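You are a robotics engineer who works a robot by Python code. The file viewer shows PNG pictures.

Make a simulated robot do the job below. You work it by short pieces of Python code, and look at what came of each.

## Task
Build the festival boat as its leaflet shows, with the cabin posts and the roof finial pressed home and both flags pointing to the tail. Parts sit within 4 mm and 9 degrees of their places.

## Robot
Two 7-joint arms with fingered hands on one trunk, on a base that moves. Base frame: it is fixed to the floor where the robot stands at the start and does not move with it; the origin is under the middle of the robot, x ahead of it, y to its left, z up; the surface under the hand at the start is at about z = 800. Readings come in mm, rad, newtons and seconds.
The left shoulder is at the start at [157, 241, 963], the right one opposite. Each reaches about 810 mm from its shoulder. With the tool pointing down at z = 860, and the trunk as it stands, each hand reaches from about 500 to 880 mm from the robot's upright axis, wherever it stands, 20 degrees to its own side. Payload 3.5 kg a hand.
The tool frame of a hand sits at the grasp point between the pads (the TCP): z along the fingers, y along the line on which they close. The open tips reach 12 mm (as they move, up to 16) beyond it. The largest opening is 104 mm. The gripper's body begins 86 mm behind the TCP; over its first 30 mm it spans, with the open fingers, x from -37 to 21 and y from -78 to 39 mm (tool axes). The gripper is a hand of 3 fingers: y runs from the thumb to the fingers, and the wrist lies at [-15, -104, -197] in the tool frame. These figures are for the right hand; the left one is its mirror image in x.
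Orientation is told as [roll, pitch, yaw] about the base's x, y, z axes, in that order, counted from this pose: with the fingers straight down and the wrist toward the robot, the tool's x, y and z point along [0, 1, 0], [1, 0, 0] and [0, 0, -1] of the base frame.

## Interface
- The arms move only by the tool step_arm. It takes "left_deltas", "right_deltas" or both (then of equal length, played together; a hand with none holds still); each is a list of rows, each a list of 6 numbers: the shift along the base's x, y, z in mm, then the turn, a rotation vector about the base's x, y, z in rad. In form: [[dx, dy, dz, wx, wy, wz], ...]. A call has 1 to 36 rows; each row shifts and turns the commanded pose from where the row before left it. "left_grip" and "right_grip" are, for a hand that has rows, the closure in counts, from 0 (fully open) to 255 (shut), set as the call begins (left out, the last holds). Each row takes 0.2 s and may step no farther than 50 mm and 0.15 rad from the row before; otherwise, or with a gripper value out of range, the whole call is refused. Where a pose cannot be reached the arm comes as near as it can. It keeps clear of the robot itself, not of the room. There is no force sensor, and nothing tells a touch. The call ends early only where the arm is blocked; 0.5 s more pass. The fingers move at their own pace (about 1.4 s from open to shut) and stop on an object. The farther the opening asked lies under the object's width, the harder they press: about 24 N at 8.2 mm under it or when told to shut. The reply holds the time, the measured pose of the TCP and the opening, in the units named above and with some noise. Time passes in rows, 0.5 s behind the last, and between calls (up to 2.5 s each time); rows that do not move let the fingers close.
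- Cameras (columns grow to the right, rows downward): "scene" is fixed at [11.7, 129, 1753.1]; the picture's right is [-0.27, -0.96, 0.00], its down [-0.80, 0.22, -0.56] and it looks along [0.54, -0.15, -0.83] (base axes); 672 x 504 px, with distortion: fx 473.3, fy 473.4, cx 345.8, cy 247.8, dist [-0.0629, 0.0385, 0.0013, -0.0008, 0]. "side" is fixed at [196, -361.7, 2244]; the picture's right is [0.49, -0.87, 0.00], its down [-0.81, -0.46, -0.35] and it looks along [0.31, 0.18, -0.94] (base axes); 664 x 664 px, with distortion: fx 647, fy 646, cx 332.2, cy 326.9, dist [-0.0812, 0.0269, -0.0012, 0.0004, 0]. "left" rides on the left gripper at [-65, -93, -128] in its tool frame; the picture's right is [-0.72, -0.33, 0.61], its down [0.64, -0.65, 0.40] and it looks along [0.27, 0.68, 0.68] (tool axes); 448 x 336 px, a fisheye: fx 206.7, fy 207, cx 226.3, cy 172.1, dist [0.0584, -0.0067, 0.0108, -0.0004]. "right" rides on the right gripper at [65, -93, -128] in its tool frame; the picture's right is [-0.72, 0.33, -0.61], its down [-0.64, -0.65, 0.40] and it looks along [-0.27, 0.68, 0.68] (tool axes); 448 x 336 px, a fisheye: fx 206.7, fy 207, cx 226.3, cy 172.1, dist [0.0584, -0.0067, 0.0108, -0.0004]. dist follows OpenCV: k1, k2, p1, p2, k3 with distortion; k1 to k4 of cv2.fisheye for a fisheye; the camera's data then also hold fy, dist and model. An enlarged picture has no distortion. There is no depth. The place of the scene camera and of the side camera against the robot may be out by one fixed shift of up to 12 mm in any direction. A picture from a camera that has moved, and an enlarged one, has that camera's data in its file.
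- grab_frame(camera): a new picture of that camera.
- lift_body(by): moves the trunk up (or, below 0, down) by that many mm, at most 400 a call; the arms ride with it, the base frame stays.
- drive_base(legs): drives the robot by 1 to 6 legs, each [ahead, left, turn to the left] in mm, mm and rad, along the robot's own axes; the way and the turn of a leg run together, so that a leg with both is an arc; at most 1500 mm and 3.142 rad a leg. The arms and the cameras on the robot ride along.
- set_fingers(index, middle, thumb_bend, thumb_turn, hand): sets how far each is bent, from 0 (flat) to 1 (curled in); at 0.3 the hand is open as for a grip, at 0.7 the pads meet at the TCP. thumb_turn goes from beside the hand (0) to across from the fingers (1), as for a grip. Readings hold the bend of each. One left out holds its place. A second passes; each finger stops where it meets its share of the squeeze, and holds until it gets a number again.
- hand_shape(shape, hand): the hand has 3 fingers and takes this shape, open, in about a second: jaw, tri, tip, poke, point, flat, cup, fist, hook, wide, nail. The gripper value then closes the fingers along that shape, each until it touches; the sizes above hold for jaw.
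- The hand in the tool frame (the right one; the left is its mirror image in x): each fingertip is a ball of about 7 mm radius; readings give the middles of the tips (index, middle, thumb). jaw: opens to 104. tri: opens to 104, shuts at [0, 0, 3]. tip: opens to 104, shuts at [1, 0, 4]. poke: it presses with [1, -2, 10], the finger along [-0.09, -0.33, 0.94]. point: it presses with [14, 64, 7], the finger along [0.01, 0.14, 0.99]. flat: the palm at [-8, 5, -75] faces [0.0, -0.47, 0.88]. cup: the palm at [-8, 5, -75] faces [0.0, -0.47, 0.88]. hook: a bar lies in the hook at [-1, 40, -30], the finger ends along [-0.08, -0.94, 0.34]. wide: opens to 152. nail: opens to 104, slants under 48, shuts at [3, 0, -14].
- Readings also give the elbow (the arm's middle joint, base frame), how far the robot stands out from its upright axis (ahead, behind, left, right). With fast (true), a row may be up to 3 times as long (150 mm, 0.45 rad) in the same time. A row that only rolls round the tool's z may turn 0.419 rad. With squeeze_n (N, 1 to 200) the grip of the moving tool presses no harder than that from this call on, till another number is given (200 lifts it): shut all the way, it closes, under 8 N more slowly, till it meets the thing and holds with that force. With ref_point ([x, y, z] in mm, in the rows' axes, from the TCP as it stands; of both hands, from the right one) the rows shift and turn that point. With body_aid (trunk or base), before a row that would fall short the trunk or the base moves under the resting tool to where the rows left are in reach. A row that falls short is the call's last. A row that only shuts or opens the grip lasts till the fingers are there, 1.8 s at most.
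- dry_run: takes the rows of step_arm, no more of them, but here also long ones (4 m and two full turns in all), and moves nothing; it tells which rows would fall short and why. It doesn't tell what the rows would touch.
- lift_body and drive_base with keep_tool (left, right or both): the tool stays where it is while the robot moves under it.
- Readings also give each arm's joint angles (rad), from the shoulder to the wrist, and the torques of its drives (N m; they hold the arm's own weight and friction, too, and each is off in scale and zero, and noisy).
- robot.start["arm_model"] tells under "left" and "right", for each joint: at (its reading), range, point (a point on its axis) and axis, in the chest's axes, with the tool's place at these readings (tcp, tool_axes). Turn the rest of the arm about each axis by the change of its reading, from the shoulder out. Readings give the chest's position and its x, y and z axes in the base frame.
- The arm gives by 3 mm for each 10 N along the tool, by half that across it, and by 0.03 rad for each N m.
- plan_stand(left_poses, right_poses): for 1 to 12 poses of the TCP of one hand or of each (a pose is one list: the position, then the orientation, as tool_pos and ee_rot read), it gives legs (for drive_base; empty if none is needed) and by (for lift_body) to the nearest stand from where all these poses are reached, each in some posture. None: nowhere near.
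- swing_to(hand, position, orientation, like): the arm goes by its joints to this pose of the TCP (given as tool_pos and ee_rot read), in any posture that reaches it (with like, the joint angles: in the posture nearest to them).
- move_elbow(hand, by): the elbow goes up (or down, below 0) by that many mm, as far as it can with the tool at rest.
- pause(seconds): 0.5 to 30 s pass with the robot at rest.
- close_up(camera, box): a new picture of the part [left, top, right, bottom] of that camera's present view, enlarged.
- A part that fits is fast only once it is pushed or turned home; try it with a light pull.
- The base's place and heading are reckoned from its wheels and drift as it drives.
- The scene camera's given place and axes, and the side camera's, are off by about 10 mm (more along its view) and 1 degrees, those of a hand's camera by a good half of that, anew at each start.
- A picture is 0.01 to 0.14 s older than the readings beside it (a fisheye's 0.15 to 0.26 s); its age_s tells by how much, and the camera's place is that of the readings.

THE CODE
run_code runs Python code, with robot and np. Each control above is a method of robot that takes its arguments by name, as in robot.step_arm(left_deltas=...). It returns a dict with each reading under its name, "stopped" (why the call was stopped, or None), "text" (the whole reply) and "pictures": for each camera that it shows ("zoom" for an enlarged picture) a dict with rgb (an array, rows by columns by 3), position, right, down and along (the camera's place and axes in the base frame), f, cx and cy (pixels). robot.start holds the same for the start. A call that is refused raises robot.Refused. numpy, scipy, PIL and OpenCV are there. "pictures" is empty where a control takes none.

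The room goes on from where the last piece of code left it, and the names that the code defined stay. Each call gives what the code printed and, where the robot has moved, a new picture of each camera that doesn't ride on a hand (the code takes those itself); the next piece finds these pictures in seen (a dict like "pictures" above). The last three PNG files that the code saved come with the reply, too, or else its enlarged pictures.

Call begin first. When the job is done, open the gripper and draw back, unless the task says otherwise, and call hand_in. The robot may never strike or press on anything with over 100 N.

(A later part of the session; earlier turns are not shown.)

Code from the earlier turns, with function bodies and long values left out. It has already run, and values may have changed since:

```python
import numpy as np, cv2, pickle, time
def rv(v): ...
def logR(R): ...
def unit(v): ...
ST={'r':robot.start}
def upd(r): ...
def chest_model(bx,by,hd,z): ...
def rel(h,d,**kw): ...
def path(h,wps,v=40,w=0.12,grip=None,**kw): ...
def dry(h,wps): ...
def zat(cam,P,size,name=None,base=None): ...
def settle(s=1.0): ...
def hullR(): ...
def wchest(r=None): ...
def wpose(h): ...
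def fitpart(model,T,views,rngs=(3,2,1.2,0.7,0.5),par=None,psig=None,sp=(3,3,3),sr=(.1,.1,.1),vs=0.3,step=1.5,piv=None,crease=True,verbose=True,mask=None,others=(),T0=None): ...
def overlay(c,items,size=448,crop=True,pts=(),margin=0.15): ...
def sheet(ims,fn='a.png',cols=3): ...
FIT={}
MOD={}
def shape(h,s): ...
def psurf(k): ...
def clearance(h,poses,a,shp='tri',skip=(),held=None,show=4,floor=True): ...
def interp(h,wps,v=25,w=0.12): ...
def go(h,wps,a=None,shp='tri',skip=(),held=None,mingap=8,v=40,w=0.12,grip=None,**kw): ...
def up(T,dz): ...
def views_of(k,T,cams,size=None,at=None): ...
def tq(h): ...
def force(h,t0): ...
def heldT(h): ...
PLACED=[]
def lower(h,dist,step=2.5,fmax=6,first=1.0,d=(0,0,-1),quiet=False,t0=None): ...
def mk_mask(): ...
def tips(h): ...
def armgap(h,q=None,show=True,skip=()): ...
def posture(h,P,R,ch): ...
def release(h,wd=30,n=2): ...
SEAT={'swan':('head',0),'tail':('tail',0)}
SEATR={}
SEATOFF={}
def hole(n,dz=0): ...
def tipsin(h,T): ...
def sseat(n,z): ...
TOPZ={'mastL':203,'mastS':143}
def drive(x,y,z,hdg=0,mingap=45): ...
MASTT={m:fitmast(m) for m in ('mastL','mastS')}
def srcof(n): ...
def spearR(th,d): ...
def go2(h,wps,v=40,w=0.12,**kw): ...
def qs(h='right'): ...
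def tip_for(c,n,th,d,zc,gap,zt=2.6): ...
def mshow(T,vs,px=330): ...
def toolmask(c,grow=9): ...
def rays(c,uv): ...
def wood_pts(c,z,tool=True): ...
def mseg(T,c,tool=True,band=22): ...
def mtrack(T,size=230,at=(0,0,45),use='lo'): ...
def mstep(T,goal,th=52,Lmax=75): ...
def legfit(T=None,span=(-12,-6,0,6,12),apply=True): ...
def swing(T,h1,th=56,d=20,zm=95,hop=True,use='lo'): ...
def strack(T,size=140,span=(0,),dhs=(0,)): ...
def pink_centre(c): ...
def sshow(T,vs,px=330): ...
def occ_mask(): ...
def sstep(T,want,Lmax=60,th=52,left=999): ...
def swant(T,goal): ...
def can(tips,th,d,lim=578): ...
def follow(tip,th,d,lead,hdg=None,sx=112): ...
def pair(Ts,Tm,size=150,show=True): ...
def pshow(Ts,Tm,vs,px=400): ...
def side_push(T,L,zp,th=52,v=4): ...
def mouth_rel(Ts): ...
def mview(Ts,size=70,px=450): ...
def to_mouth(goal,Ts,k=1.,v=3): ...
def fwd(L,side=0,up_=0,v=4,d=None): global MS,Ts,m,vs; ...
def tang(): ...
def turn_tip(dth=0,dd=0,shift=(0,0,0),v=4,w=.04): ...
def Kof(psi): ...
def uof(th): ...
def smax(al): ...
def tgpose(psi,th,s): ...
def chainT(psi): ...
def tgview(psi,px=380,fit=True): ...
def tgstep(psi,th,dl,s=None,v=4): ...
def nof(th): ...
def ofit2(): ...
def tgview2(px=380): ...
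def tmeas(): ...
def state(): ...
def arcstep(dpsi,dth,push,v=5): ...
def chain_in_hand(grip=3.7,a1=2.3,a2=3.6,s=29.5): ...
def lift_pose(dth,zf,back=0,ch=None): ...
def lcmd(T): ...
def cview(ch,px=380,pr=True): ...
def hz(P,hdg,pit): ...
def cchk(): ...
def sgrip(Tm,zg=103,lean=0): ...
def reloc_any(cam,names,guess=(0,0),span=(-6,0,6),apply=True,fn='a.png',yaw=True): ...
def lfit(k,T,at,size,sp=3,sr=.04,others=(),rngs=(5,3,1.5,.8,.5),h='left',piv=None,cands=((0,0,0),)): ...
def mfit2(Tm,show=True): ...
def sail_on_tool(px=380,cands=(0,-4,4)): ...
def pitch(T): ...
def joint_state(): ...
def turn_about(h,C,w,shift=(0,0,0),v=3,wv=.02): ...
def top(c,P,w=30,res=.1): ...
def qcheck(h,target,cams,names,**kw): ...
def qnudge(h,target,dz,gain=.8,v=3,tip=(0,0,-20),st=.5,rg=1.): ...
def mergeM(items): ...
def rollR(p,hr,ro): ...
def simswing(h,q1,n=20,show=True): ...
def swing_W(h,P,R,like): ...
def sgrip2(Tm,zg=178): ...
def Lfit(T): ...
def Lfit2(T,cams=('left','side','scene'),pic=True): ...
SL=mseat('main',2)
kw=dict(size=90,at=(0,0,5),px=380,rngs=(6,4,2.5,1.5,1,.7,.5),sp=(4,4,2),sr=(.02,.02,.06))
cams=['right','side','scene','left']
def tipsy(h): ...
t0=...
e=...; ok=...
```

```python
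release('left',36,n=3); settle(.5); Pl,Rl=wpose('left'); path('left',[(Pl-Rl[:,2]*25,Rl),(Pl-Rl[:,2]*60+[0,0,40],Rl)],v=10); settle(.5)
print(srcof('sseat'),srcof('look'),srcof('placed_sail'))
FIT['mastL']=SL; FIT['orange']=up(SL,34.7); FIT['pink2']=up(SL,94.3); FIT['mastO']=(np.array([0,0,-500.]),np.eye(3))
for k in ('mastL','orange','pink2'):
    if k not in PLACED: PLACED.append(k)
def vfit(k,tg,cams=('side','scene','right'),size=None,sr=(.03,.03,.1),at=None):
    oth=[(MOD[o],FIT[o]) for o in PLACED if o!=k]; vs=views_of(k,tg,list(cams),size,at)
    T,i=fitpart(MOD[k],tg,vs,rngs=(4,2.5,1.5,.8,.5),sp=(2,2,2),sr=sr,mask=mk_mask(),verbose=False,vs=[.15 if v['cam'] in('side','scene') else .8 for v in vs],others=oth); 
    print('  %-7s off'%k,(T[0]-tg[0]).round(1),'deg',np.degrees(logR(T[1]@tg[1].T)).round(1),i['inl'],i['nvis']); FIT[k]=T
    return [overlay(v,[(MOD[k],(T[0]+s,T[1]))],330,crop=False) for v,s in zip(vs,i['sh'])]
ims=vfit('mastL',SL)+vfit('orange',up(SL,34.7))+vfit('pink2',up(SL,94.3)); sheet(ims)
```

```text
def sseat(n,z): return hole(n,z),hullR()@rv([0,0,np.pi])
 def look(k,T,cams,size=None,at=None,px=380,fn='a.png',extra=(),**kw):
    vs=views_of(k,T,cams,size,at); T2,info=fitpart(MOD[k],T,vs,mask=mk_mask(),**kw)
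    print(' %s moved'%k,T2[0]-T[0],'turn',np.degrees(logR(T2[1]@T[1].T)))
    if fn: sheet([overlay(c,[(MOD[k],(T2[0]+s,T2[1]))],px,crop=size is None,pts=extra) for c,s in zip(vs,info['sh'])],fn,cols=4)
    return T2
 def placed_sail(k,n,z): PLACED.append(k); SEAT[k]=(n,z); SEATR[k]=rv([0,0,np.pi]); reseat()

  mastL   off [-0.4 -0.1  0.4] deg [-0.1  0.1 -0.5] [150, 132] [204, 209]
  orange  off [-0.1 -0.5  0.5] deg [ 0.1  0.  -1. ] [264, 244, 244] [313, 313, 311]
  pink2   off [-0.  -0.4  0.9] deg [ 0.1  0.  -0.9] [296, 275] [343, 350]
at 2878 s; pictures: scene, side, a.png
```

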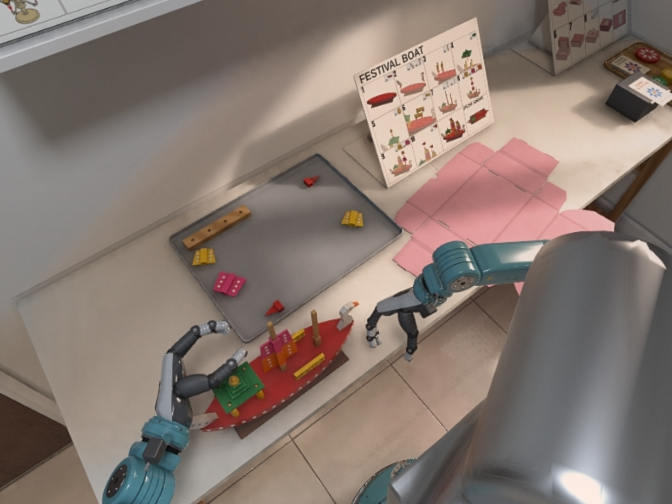

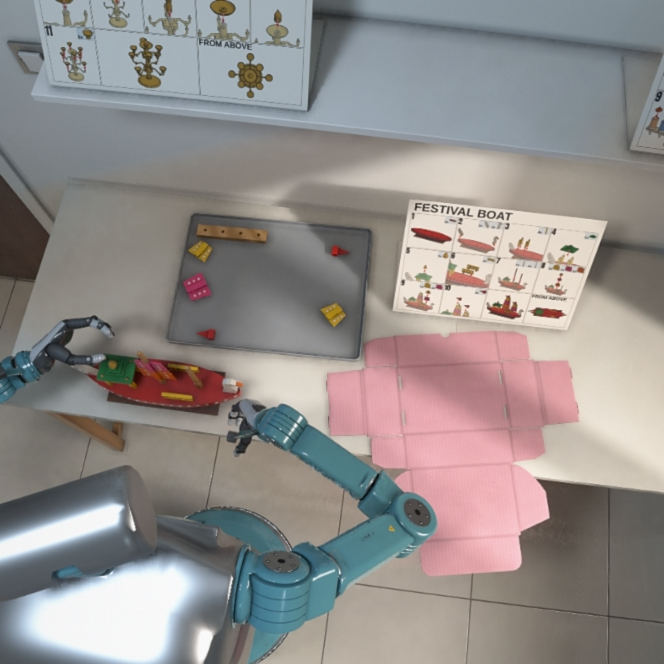

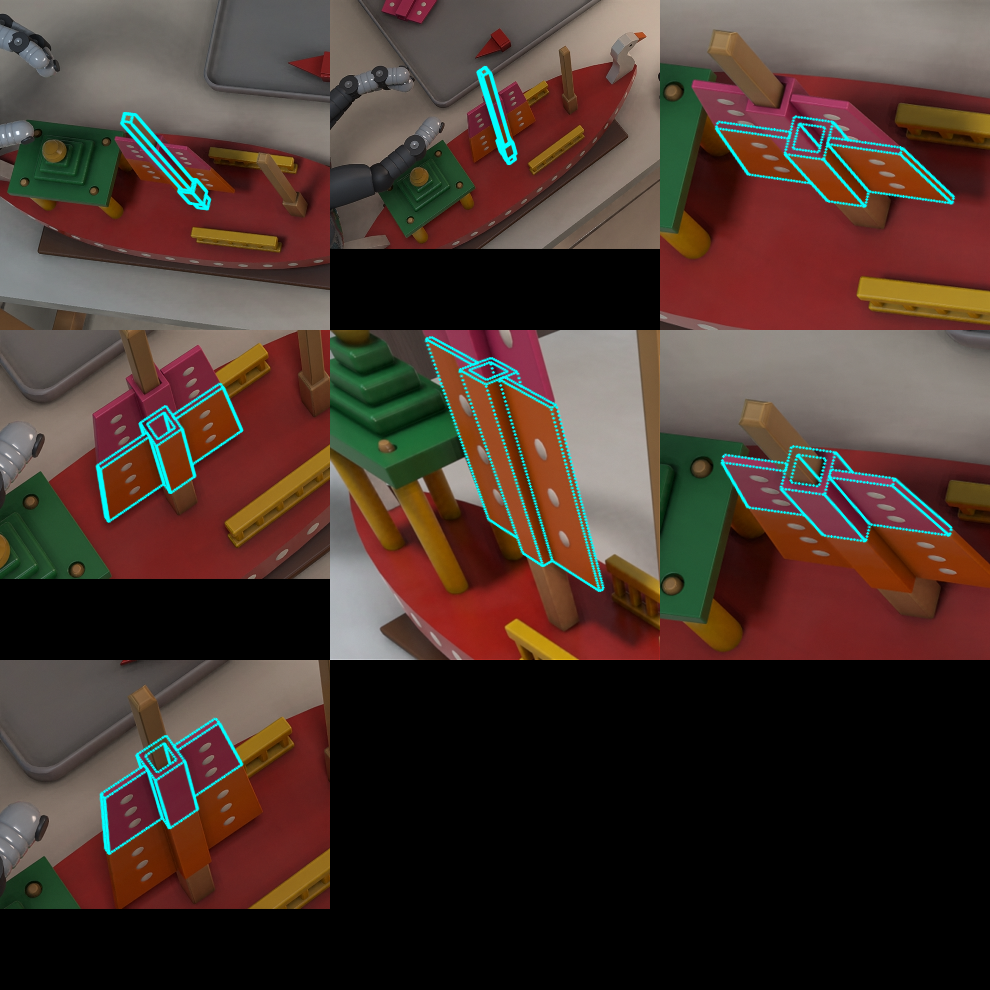

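```python
for k,z in (('orange',35.),('pink2',95.)): SEAT[k]=('main',z); SEATR[k]=rv([0,0,np.pi])
print(SEAT); 
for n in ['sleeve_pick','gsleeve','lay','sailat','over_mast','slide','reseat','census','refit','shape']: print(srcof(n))
for k in ('pink1','y1','y2','flag1','flag2'): print(k,FIT[k][0].round(1),FIT[k][1].round(2).tolist())
print(np.unique(MOD['y1']['V'].round(1),axis=0).tolist()); print(np.unique(MOD['flag1']['V'].round(1),axis=0).tolist())
```

```text
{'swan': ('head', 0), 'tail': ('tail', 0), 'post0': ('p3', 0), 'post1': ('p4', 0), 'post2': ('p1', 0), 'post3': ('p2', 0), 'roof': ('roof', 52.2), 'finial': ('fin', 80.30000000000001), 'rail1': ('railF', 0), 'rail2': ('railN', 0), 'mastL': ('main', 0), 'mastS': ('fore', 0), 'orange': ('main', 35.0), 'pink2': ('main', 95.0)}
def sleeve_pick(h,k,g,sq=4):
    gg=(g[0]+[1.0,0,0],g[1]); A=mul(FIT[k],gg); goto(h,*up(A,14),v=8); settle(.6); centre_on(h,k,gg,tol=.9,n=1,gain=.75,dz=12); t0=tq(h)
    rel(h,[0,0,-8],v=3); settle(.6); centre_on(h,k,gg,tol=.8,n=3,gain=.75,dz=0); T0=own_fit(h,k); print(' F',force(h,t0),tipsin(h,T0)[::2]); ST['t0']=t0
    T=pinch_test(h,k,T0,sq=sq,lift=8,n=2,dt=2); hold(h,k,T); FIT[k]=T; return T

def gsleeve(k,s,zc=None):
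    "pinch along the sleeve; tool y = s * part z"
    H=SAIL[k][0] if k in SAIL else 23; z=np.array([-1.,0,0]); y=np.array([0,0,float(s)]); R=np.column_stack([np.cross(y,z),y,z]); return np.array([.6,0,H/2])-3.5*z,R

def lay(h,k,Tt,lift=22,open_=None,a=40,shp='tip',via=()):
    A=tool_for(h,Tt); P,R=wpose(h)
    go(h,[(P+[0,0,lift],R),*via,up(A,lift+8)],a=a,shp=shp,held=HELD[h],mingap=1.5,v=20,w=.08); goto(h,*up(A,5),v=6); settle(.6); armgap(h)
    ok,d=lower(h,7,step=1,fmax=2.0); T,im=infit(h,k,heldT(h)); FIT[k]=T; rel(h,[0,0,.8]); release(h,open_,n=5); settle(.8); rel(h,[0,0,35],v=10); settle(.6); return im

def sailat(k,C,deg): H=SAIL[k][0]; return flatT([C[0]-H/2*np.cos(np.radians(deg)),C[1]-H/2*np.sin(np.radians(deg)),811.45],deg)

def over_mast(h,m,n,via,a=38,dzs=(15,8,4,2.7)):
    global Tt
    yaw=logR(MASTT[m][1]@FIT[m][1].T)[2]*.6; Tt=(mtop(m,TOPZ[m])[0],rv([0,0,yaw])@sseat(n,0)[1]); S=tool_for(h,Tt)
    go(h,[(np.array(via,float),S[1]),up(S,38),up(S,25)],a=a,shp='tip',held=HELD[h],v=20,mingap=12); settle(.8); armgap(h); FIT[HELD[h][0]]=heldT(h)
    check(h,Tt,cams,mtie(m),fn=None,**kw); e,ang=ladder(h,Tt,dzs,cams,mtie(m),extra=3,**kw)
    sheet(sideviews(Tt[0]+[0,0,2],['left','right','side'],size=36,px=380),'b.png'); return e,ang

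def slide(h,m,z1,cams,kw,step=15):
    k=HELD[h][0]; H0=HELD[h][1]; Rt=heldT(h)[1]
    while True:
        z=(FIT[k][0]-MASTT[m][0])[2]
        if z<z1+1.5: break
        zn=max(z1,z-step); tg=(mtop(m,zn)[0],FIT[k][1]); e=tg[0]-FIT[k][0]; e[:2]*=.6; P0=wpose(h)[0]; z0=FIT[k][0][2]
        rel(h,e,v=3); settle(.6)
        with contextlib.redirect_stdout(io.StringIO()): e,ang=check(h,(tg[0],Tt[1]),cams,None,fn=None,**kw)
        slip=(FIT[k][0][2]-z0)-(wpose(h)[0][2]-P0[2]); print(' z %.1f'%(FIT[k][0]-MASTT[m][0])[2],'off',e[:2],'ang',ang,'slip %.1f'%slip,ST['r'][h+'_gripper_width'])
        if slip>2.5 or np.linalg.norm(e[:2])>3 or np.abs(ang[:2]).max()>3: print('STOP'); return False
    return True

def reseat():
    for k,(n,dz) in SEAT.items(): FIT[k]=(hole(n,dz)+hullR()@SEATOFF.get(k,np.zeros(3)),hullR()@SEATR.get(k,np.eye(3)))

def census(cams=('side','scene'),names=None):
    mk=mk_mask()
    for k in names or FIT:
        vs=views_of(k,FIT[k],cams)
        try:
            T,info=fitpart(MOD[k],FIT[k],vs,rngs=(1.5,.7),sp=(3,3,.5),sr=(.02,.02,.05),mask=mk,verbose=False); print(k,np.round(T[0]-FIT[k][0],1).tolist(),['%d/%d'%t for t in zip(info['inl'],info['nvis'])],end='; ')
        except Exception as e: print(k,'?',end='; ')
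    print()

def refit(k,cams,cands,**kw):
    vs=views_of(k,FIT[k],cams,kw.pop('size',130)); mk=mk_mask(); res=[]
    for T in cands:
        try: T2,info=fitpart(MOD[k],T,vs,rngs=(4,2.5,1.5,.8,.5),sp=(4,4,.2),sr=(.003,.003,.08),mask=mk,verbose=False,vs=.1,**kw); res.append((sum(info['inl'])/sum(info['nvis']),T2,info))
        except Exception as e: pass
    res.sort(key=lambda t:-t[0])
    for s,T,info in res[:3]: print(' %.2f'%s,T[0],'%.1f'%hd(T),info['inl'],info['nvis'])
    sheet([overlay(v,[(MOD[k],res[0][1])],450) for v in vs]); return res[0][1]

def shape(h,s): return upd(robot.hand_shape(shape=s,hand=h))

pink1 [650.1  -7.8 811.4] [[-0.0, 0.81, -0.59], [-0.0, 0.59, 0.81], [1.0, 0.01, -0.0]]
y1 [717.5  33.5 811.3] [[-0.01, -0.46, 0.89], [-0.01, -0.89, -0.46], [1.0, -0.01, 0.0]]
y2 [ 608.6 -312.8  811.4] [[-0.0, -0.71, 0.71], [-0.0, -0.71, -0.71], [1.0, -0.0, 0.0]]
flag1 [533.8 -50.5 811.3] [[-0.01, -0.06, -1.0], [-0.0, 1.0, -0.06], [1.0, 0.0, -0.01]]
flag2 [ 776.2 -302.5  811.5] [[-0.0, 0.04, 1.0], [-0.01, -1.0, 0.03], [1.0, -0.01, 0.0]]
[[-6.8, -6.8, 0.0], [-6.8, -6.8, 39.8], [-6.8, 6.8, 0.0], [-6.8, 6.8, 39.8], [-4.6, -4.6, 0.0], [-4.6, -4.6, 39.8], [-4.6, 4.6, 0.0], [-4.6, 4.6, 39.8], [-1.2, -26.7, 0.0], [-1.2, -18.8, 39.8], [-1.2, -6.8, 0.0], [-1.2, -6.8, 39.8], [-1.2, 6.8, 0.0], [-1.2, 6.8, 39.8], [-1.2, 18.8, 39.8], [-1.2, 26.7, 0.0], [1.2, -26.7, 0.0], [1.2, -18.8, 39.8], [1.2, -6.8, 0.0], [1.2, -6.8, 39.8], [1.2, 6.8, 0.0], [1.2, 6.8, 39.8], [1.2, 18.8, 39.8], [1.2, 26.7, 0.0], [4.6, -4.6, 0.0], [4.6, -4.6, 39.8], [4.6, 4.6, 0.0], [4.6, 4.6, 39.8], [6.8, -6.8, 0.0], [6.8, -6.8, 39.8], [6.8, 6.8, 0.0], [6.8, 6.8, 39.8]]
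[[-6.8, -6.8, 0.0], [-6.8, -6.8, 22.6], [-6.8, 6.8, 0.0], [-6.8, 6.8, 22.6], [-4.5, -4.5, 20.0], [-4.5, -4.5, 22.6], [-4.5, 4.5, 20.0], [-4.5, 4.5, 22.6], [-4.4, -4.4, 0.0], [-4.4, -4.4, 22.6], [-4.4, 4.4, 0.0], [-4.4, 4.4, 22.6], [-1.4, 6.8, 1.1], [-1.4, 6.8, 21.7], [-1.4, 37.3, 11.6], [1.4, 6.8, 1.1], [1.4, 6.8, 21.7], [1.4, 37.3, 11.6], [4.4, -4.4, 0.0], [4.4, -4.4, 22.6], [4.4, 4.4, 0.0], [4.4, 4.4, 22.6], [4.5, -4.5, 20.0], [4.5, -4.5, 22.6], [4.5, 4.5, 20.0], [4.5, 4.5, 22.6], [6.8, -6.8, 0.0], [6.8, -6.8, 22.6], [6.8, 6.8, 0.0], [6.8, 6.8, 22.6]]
at 2878 s; pictures: none, as the robot has not moved
```

```python
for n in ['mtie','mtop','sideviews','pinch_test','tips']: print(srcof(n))
print(TOPZ, {k:np.round(v[0],1) for k,v in MASTT.items()})
def pointpose(tip,pit,hdg):
    R=spearR(pit-8,hdg); return np.asarray(tip,float)-R@np.array([14,64,0.]),R
tipW=hole('main')+hullR()@np.array([4,-17,24.])
for pit in (20,30):
    for hg in (2,15,25):
        T=pointpose(tipW,pit,hg); print(pit,hg,T[0].round(0),[ (None if p is None else round(p[1],2)) for p in [posture('right',*T,wchest()),posture('right',*T,chest_model(-190,-50,0,1225)),posture('right',*T,chest_model(-190,60,0,1225))]],dry('right',[up(T,100),T])[:60])
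```

```text
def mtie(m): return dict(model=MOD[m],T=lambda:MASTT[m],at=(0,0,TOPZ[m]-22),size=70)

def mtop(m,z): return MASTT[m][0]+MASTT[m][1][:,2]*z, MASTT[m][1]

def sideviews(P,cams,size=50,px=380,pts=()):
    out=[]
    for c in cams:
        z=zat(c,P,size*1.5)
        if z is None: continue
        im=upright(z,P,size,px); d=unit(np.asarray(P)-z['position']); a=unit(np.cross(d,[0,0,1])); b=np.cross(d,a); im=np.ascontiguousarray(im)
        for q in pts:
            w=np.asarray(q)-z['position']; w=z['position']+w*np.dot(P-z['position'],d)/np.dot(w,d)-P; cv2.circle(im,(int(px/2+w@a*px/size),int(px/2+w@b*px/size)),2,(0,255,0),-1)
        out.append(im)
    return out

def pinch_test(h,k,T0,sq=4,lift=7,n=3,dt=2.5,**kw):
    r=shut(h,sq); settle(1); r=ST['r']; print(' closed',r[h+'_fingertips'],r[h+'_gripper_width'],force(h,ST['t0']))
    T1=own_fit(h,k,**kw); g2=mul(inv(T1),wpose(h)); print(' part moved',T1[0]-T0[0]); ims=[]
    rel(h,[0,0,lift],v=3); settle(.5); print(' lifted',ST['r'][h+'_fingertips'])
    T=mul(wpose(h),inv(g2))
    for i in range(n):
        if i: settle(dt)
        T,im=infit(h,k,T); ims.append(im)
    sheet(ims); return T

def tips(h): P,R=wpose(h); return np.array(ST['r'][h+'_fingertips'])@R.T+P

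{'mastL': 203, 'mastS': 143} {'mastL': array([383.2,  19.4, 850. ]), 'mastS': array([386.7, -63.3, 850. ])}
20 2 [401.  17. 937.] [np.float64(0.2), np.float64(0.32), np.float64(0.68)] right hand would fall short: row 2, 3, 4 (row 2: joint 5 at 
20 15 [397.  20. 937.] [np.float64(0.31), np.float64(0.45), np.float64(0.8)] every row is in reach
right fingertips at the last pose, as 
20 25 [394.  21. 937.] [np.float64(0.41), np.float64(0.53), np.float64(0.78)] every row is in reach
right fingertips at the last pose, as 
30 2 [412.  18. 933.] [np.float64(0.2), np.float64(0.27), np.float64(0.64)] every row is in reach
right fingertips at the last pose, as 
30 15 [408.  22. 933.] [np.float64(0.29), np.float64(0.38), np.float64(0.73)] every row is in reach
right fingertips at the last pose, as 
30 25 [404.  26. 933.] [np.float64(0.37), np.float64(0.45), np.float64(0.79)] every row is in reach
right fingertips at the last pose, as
at 2878 s; pictures: scene, side
```

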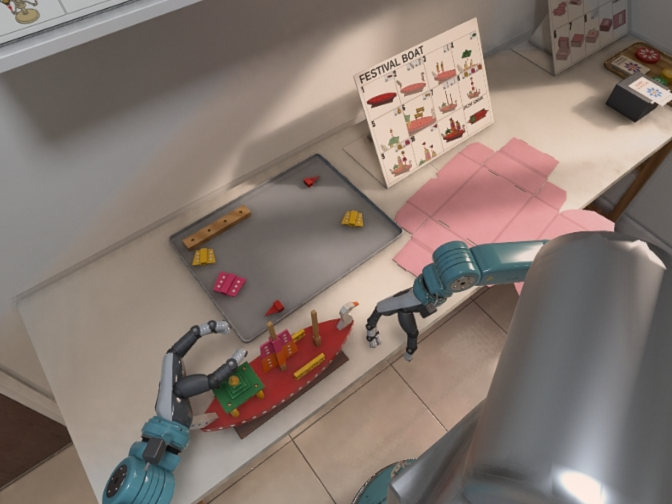

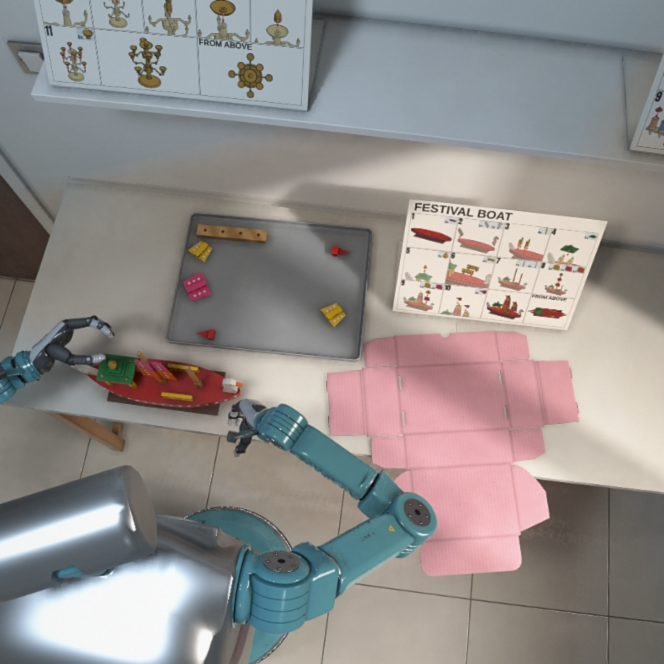

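```python
Pl,Rl=wpose('left'); go('left',[(Pl+[0,50,70],Rl)],v=20)
Pr,Rr_=wpose('right'); go('right',[(Pr+[-10,-20,130],Rr_)],v=25,mingap=20); shape('right','point'); settle(.5); print(ST['r']['right_fingertips'])
ti=np.array(ST['r']['right_fingertips'][0])
def pointpose(tip,pit,hdg):
    R=spearR(pit-8,hdg); return np.asarray(tip,float)-R@ti,R
tipW=hole('main')+hullR()@np.array([4,-17,23.]); T=pointpose(tipW,28,12); fd=T[1]@unit(np.array([.01,.14,.99]))
wps=[(T[0]-fd*90+[0,-40,70],T[1]),(T[0]-fd*60+[0,0,5],T[1])]; print(dry('right',wps+[T])[:200]); clearance('right',interp('right',wps),65)
```

```text
gaps: mastL 55.6 (middle @0), pink2 73.2 (middle @0), floor 213.7 (palm @0)
 gaps: swan 35.8 (middle @0), hull 42.3 (middle @0), floor 45.6 (middle @0)
[[13.8, 62.5, -0.4], [-10.5, -6.9, -57.2], [18.3, 30.6, -26.9]]
right hand would fall short: row 1, 2, 3, 4 (row 1: joint 4 at its end (1 is at the shoulder); short by 12.0 mm and 0.209 rad; another posture of the arm reaches the last pose; with body_aid the robot
 gaps: mastL -6.9 (thumb @28), pink2 22.2 (thumb @28), rail2 25.0 (index @28), orange 33.7 (index @28)
at 2883 s; pictures: scene, side
```

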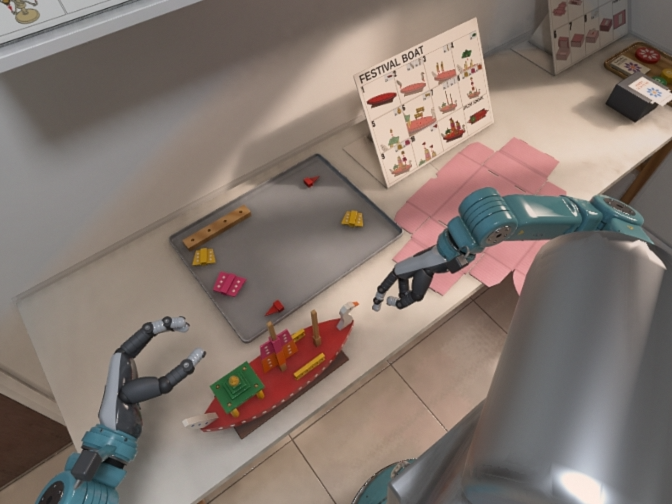

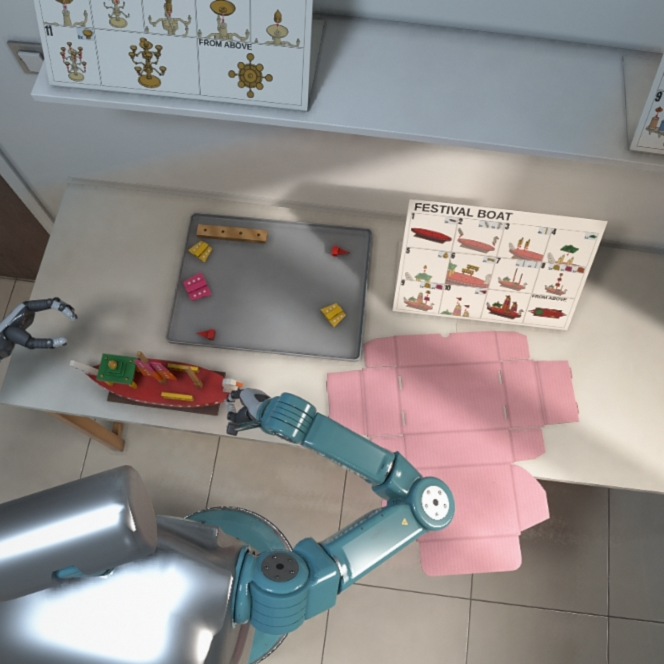

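```python
drive(-190,20,1222,0)
upd(robot.set_fingers(hand='right',thumb_bend=1.0)); print(ST['r']['right_fingertips'],ST['r']['right_bend'])
T=pointpose(tipW,24,10); fd=T[1]@unit(np.array([.01,.14,.99]))
wps=[(T[0]-fd*110+[0,-30,60],T[1]),(T[0]-fd*60+[0,0,5],T[1])]; print(dry('right',wps+[T])[:200]); qs()
```

```text
drive gaps [(130, 'mastL'), (80, 'swan')]
 base [-192.13   17.03    0.01] chest z 1222.0
[[13.8, 62.5, -0.4], [-10.5, -6.9, -57.2], [16.9, 35.3, -33.1]] [0.29, 1.0, 1.0, 0.87]
every row is in reach
right fingertips at the last pose, as now bent (base frame): [[346.0, 181.0, 872.0], [303.0, 180.0, 955.0], [328.0, 164.0, 908.0]]
 q [ 0.92  0.85 -0.81  2.38 -1.86  1.46 -1.92] elb [  48. -420. 1083.] tcp [ 141.2  -71.8 1002.3] chest [-150.   20. 1222.] [-316.0, 438.0] [502.0, 240.0, 605.0, 527.0]
at 2888 s; pictures: scene, side
```

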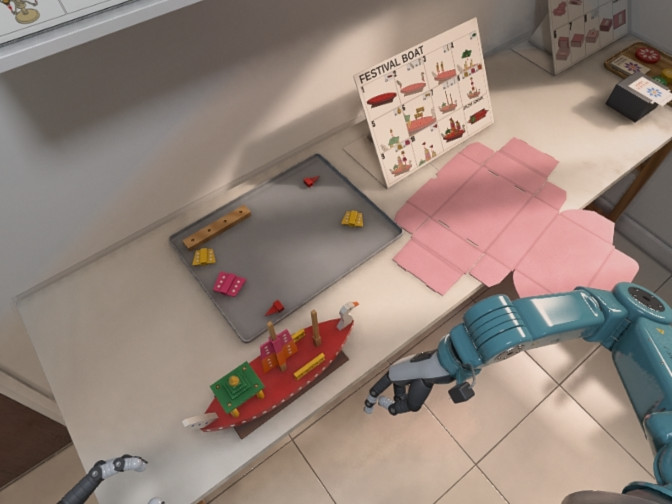

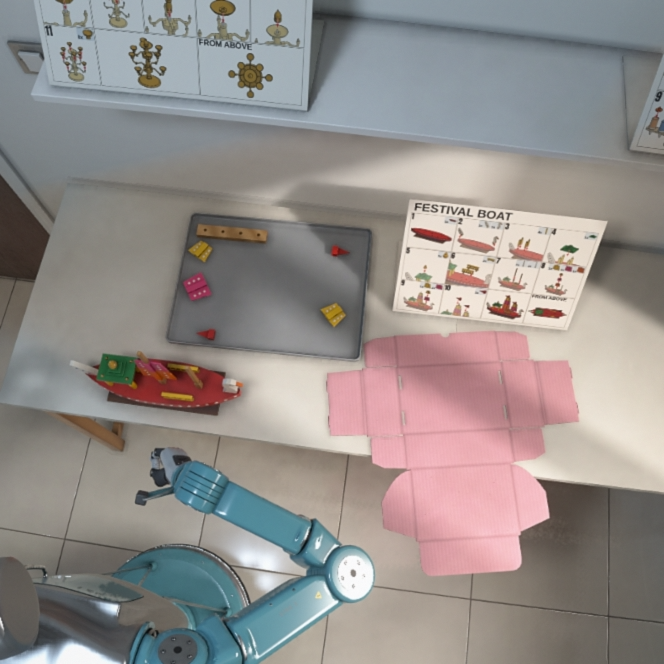

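```python
go2('right',wps,v=20,w=.08); settle(.6); armgap('right')
try: reloc_any('right',('rail2','rail1','orange','mastS','swan'),(0,0),span=(-4,0,4),fn=None,yaw=False)
except Exception as e: print(e)
Pr,Rr_=wpose('right'); C=Pr+Rr_@np.array([5,20,-20.])
print(np.round(MOD['rail2']['V'].min(0)+SEATOFF.get('rail2',0),0),(psurf('rail2')@FIT['rail2'][1].T+FIT['rail2'][0]-hole('main')).min(0).round(0),(psurf('rail2')@FIT['rail2'][1].T+FIT['rail2'][0]-hole('main')).max(0).round(0))
pts=[Pr+Rr_@np.array([10,y,z]) for y in (-40,-20,0,20,40,60) for z in (-12,-30)]
sheet([overlay(v,[],500,crop=False,pts=pts) for v in [zat(c,C,190) for c in ('left','scene','right')] if v is not None])
```

```text
arm right mastL 162, pink2 184, mastS 193
   rail2 [-1.9 -0.2  0. ] q 0.41 n 121
   rail1 [-1.3  0.1 -0. ] q 0.33 n 76
   orange [-1.3  0.1 -0. ] q 0.53 n 130
   mastS [ 0.1 -0.2  0. ] q 0.45 n 124
   swan [-1.6  0.   0. ] q 0.62 n 112
 yaw 0.00 deg, shift [ 1.5 -0.1] res [0.1 0.2]
[ -3. -34. -12.] [-36. -76. -12.] [-27.  -8.  22.]
at 2897 s; pictures: scene, side, a.png
```

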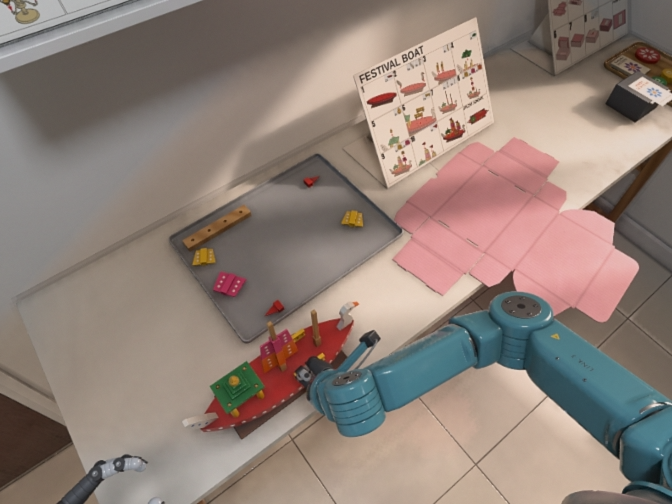

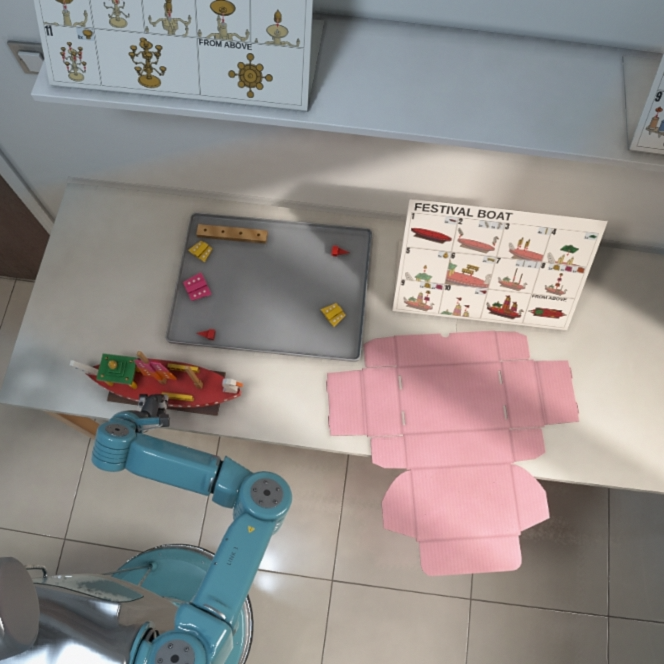

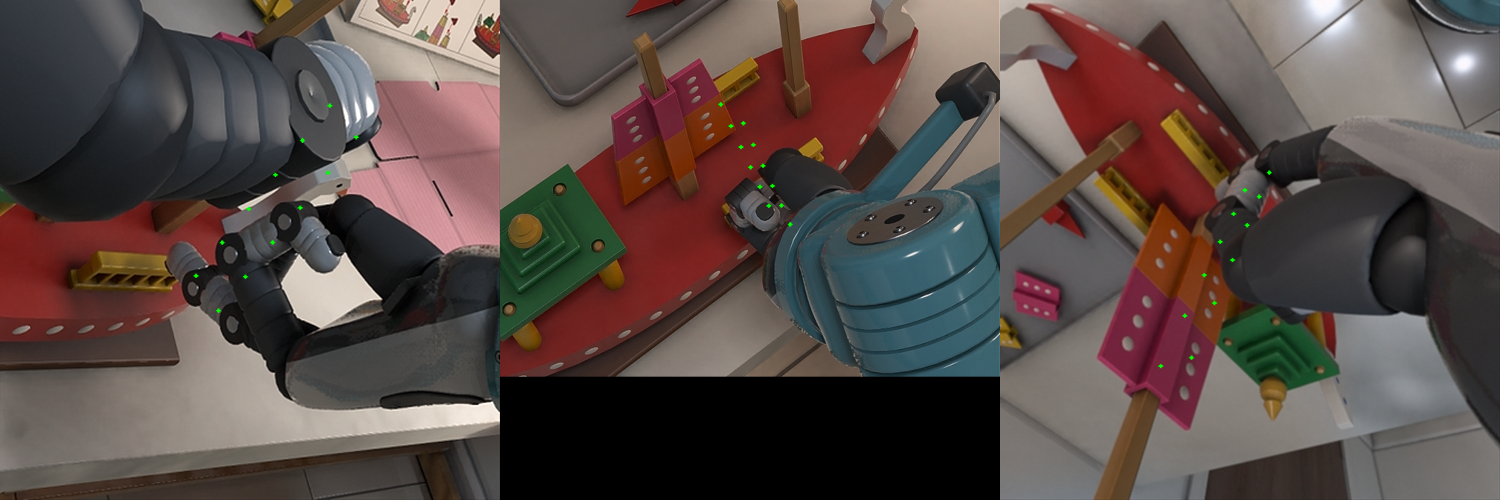

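```python
Pr,Rr_=wpose('right'); path('right',[(Pr+[-45,0,45],Rr_)],v=15); shape('right','wide'); settle(.5); tw=np.array(ST['r']['right_fingertips']); print(tw.tolist(),ST['r']['right_gripper_width'])
R=spearR(8,6)@rv([0,0,np.radians(9)]); tipW=hole('main')+hullR()@np.array([3,-16.5,24.]); T=(tipW-R@tw[1],R)
print([(hullR().T@(T[0]+R@t-hole('main'))).round(1) for t in tw])
wps=[(T[0]+[-75,0,25],R),(T[0]+[-45,0,14],R)]; print(dry('right',wps+[T])[:200])
```

```text
[[5.8, 83.1, -14.1], [-10.9, 82.6, -12.8], [1.2, -84.3, -14.5]] 151.5
[array([  2.4, -33. ,  21.1]), array([  3. , -16.5,  24. ]), array([ 26.4, -53.1, 185.6])]
every row is in reach
right fingertips at the last pose, as now bent (base frame): [[349.0, 167.0, 872.0], [341.0, 182.0, 874.0], [379.0, 162.0, 1036.0]]
at 2900 s; pictures: scene, side
```

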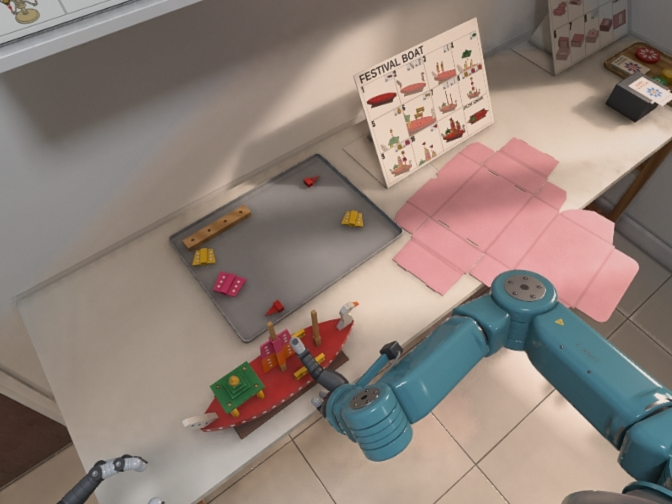

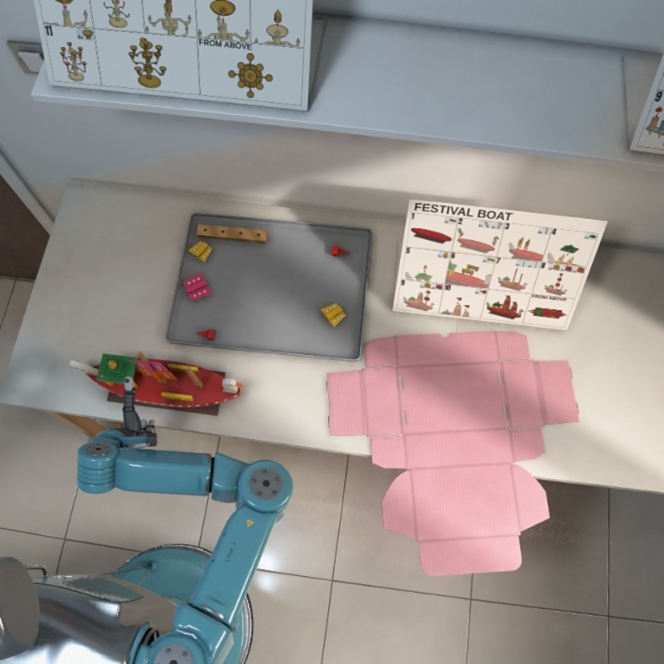

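```python
R=spearR(12,6)@rv([0,0,np.radians(8)]); tipW=hole('main')+hullR()@np.array([2.5,-16.5,24.5]); T=(tipW-R@tw[1],R)
go2('right',[(T[0]+[-75,0,35],R),(T[0]+[-40,0,22],R),(T[0]+[-14,0,6],R)],v=10,w=.05); settle(.6)
print([(hullR().T@(t-hole('main'))).round(1) for t in tips('right')])
C=hole('main')+hullR()@np.array([-15,-20,28.])
sheet([overlay(v,[],500,crop=False,pts=tips('right')) for v in [zat(c,C,90) for c in ('left','scene','right')] if v is not None])
```

```text
[array([-13.5, -32.7,  29. ]), array([-12.7, -16.2,  31.5]), array([ 22.3, -49. , 191.8])]
at 2904 s; pictures: scene, side, a.png
```

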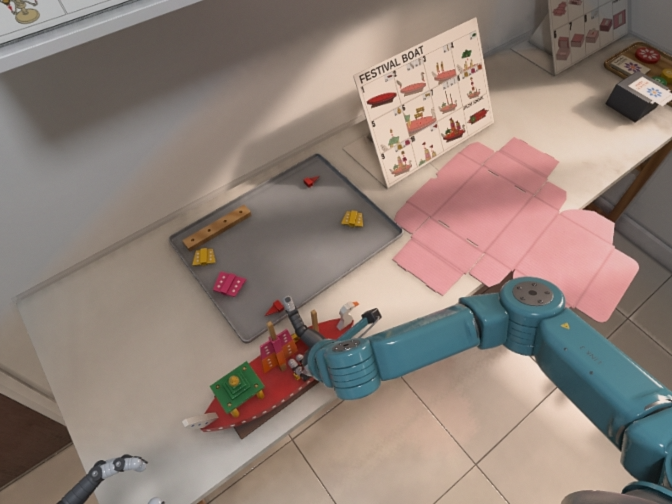

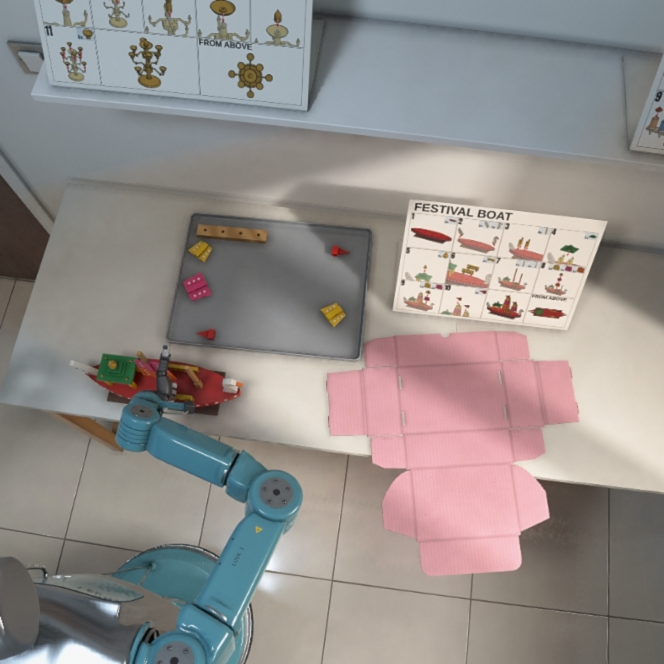

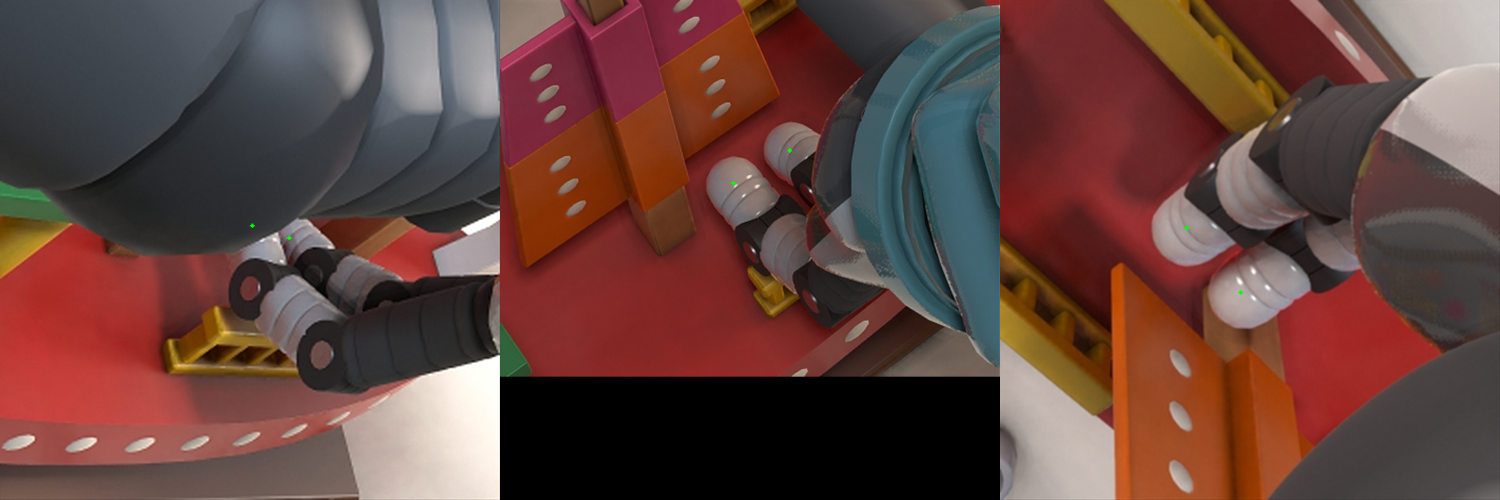

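```python
t0=tq('right'); rel('right',[6.7,0,-4.6],v=3); print(force('right',t0).round(1)); rel('right',[8.5,.3,-2.2],v=3); settle(.5); print(force('right',t0).round(1),[(hullR().T@(t-hole('main'))).round(1) for t in tips('right')[:2]])
rel('right',[0,0,9],v=2); settle(.5); print(force('right',t0).round(1))
F0={k:FIT[k] for k in ('mastL','orange','pink2')}
ims=vfit('pink2',up(sseat('main',95),6),('scene','right')); ims+=vfit('mastL',SL,('scene','right'),size=70,at=(0,0,185))
sheet(ims+[overlay(zat('scene',hole('main')+[0,0,25],70),[],330,crop=False)])
```

```text
[-0.2 -0.2  0.8]
[ 0.3 -0.2 -0.1] [array([  1.9, -33. ,  22. ]), array([  1. , -17. ,  24.4])]
[-0.4 -0.6  0.2]
  pink2   off [1.3 2.9 0.6] deg [-2.2  0.8  2.2] [259, 22] [339, 84]
  mastL   off [-0.4 -0.1  0.7] deg [0.2 0.  0.5] [19, 81] [168, 87]
at 2908 s; pictures: scene, side, a.png
```

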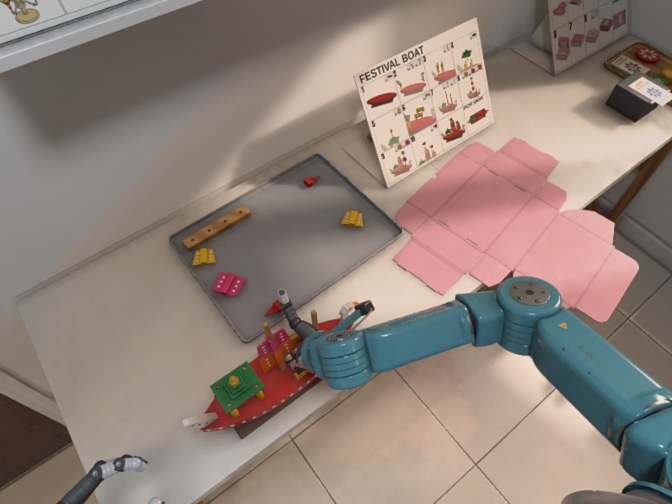

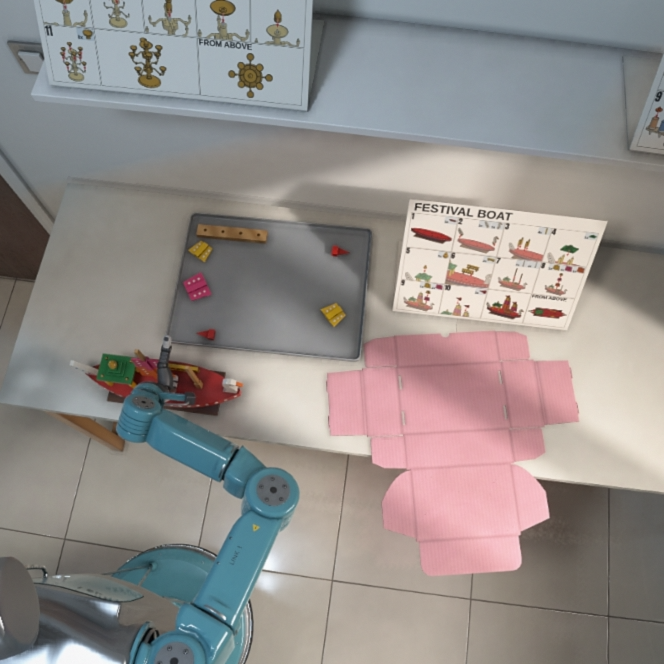

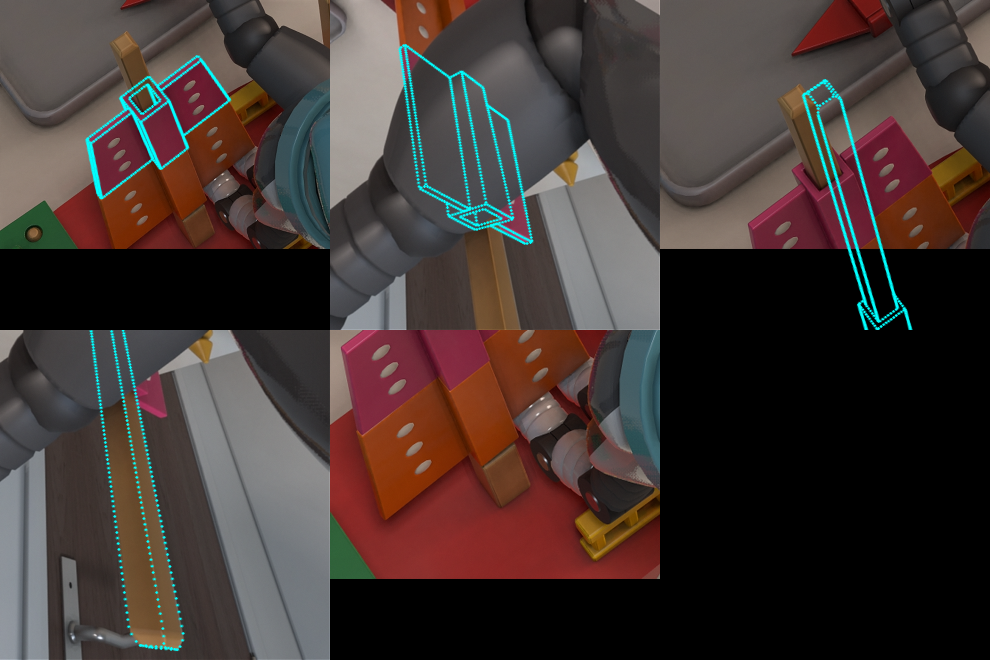

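```python
rel('right',[0,0,4],v=2); settle(.6)
Tt_=(SL[0],rv([np.radians(-2),np.radians(.7),0])@SL[1]); ims=vfit('pink2',(Tt_[0]+Tt_[1][:,2]*105,Tt_[1]),('scene',))
oth=[(MOD['pink2'],FIT['pink2']),(MOD['orange'],(FIT['pink2'][0]-59.6*FIT['pink2'][1][:,2],FIT['pink2'][1]))]
vs=views_of('mastL',Tt_,['scene'],230); Tq,i=fitpart(MOD['mastL'],Tt_,vs,rngs=(4,2.5,1.5,.8,.5),sp=(.3,.3,5),sr=(.02,.02,.05),piv=(0,0,0),mask=mk_mask(),verbose=False,vs=.05,others=oth); print('mast',(Tq[0]-SL[0]).round(1),np.degrees(logR(Tq[1]@SL[1].T)).round(1),i['inl'],i['nvis'],'pink z',(FIT['pink2'][0]-SL[0]).round(1))
ims.append(overlay(zat('scene',hole('main')+[0,0,30],60),[],330,crop=False))
rel('right',[0,0,-13],v=2); settle(.6); rel('right',[-8.5,-.3,2.2],v=3); rel('right',[-6.7,0,4.6],v=4); rel('right',[-26,0,16],v=8); rel('right',[-50,-10,35],v=15); settle(.6)
FIT.update(F0)
ims+=vfit('mastL',SL,('scene','side'))+vfit('orange',sseat('main',35),('scene','side'))+vfit('pink2',sseat('main',95),('scene','side')); sheet(ims,cols=4)
```

```text
pink2   off [ 0.6 -1.1 -0.1] deg [-0.5  0.2 -0.1] [223] [321]
mast [-0.  -0.   0.4] [-1.7  1.   0.4] [133] [223] pink z [  1.9   2.6 104.8]
  mastL   off [-0.8  0.   0.1] deg [-0.   0.3 -0.3] [124, 123] [208, 181]
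  orange  off [-0.4 -0.5  0.3] deg [-0.4  0.1  0.5] [250, 145] [320, 206]
  pink2   off [-0.3 -0.4  0.3] deg [-0.4 -0.   0.5] [279, 251] [350, 297]
at 2917 s; pictures: scene, side, a.png
```

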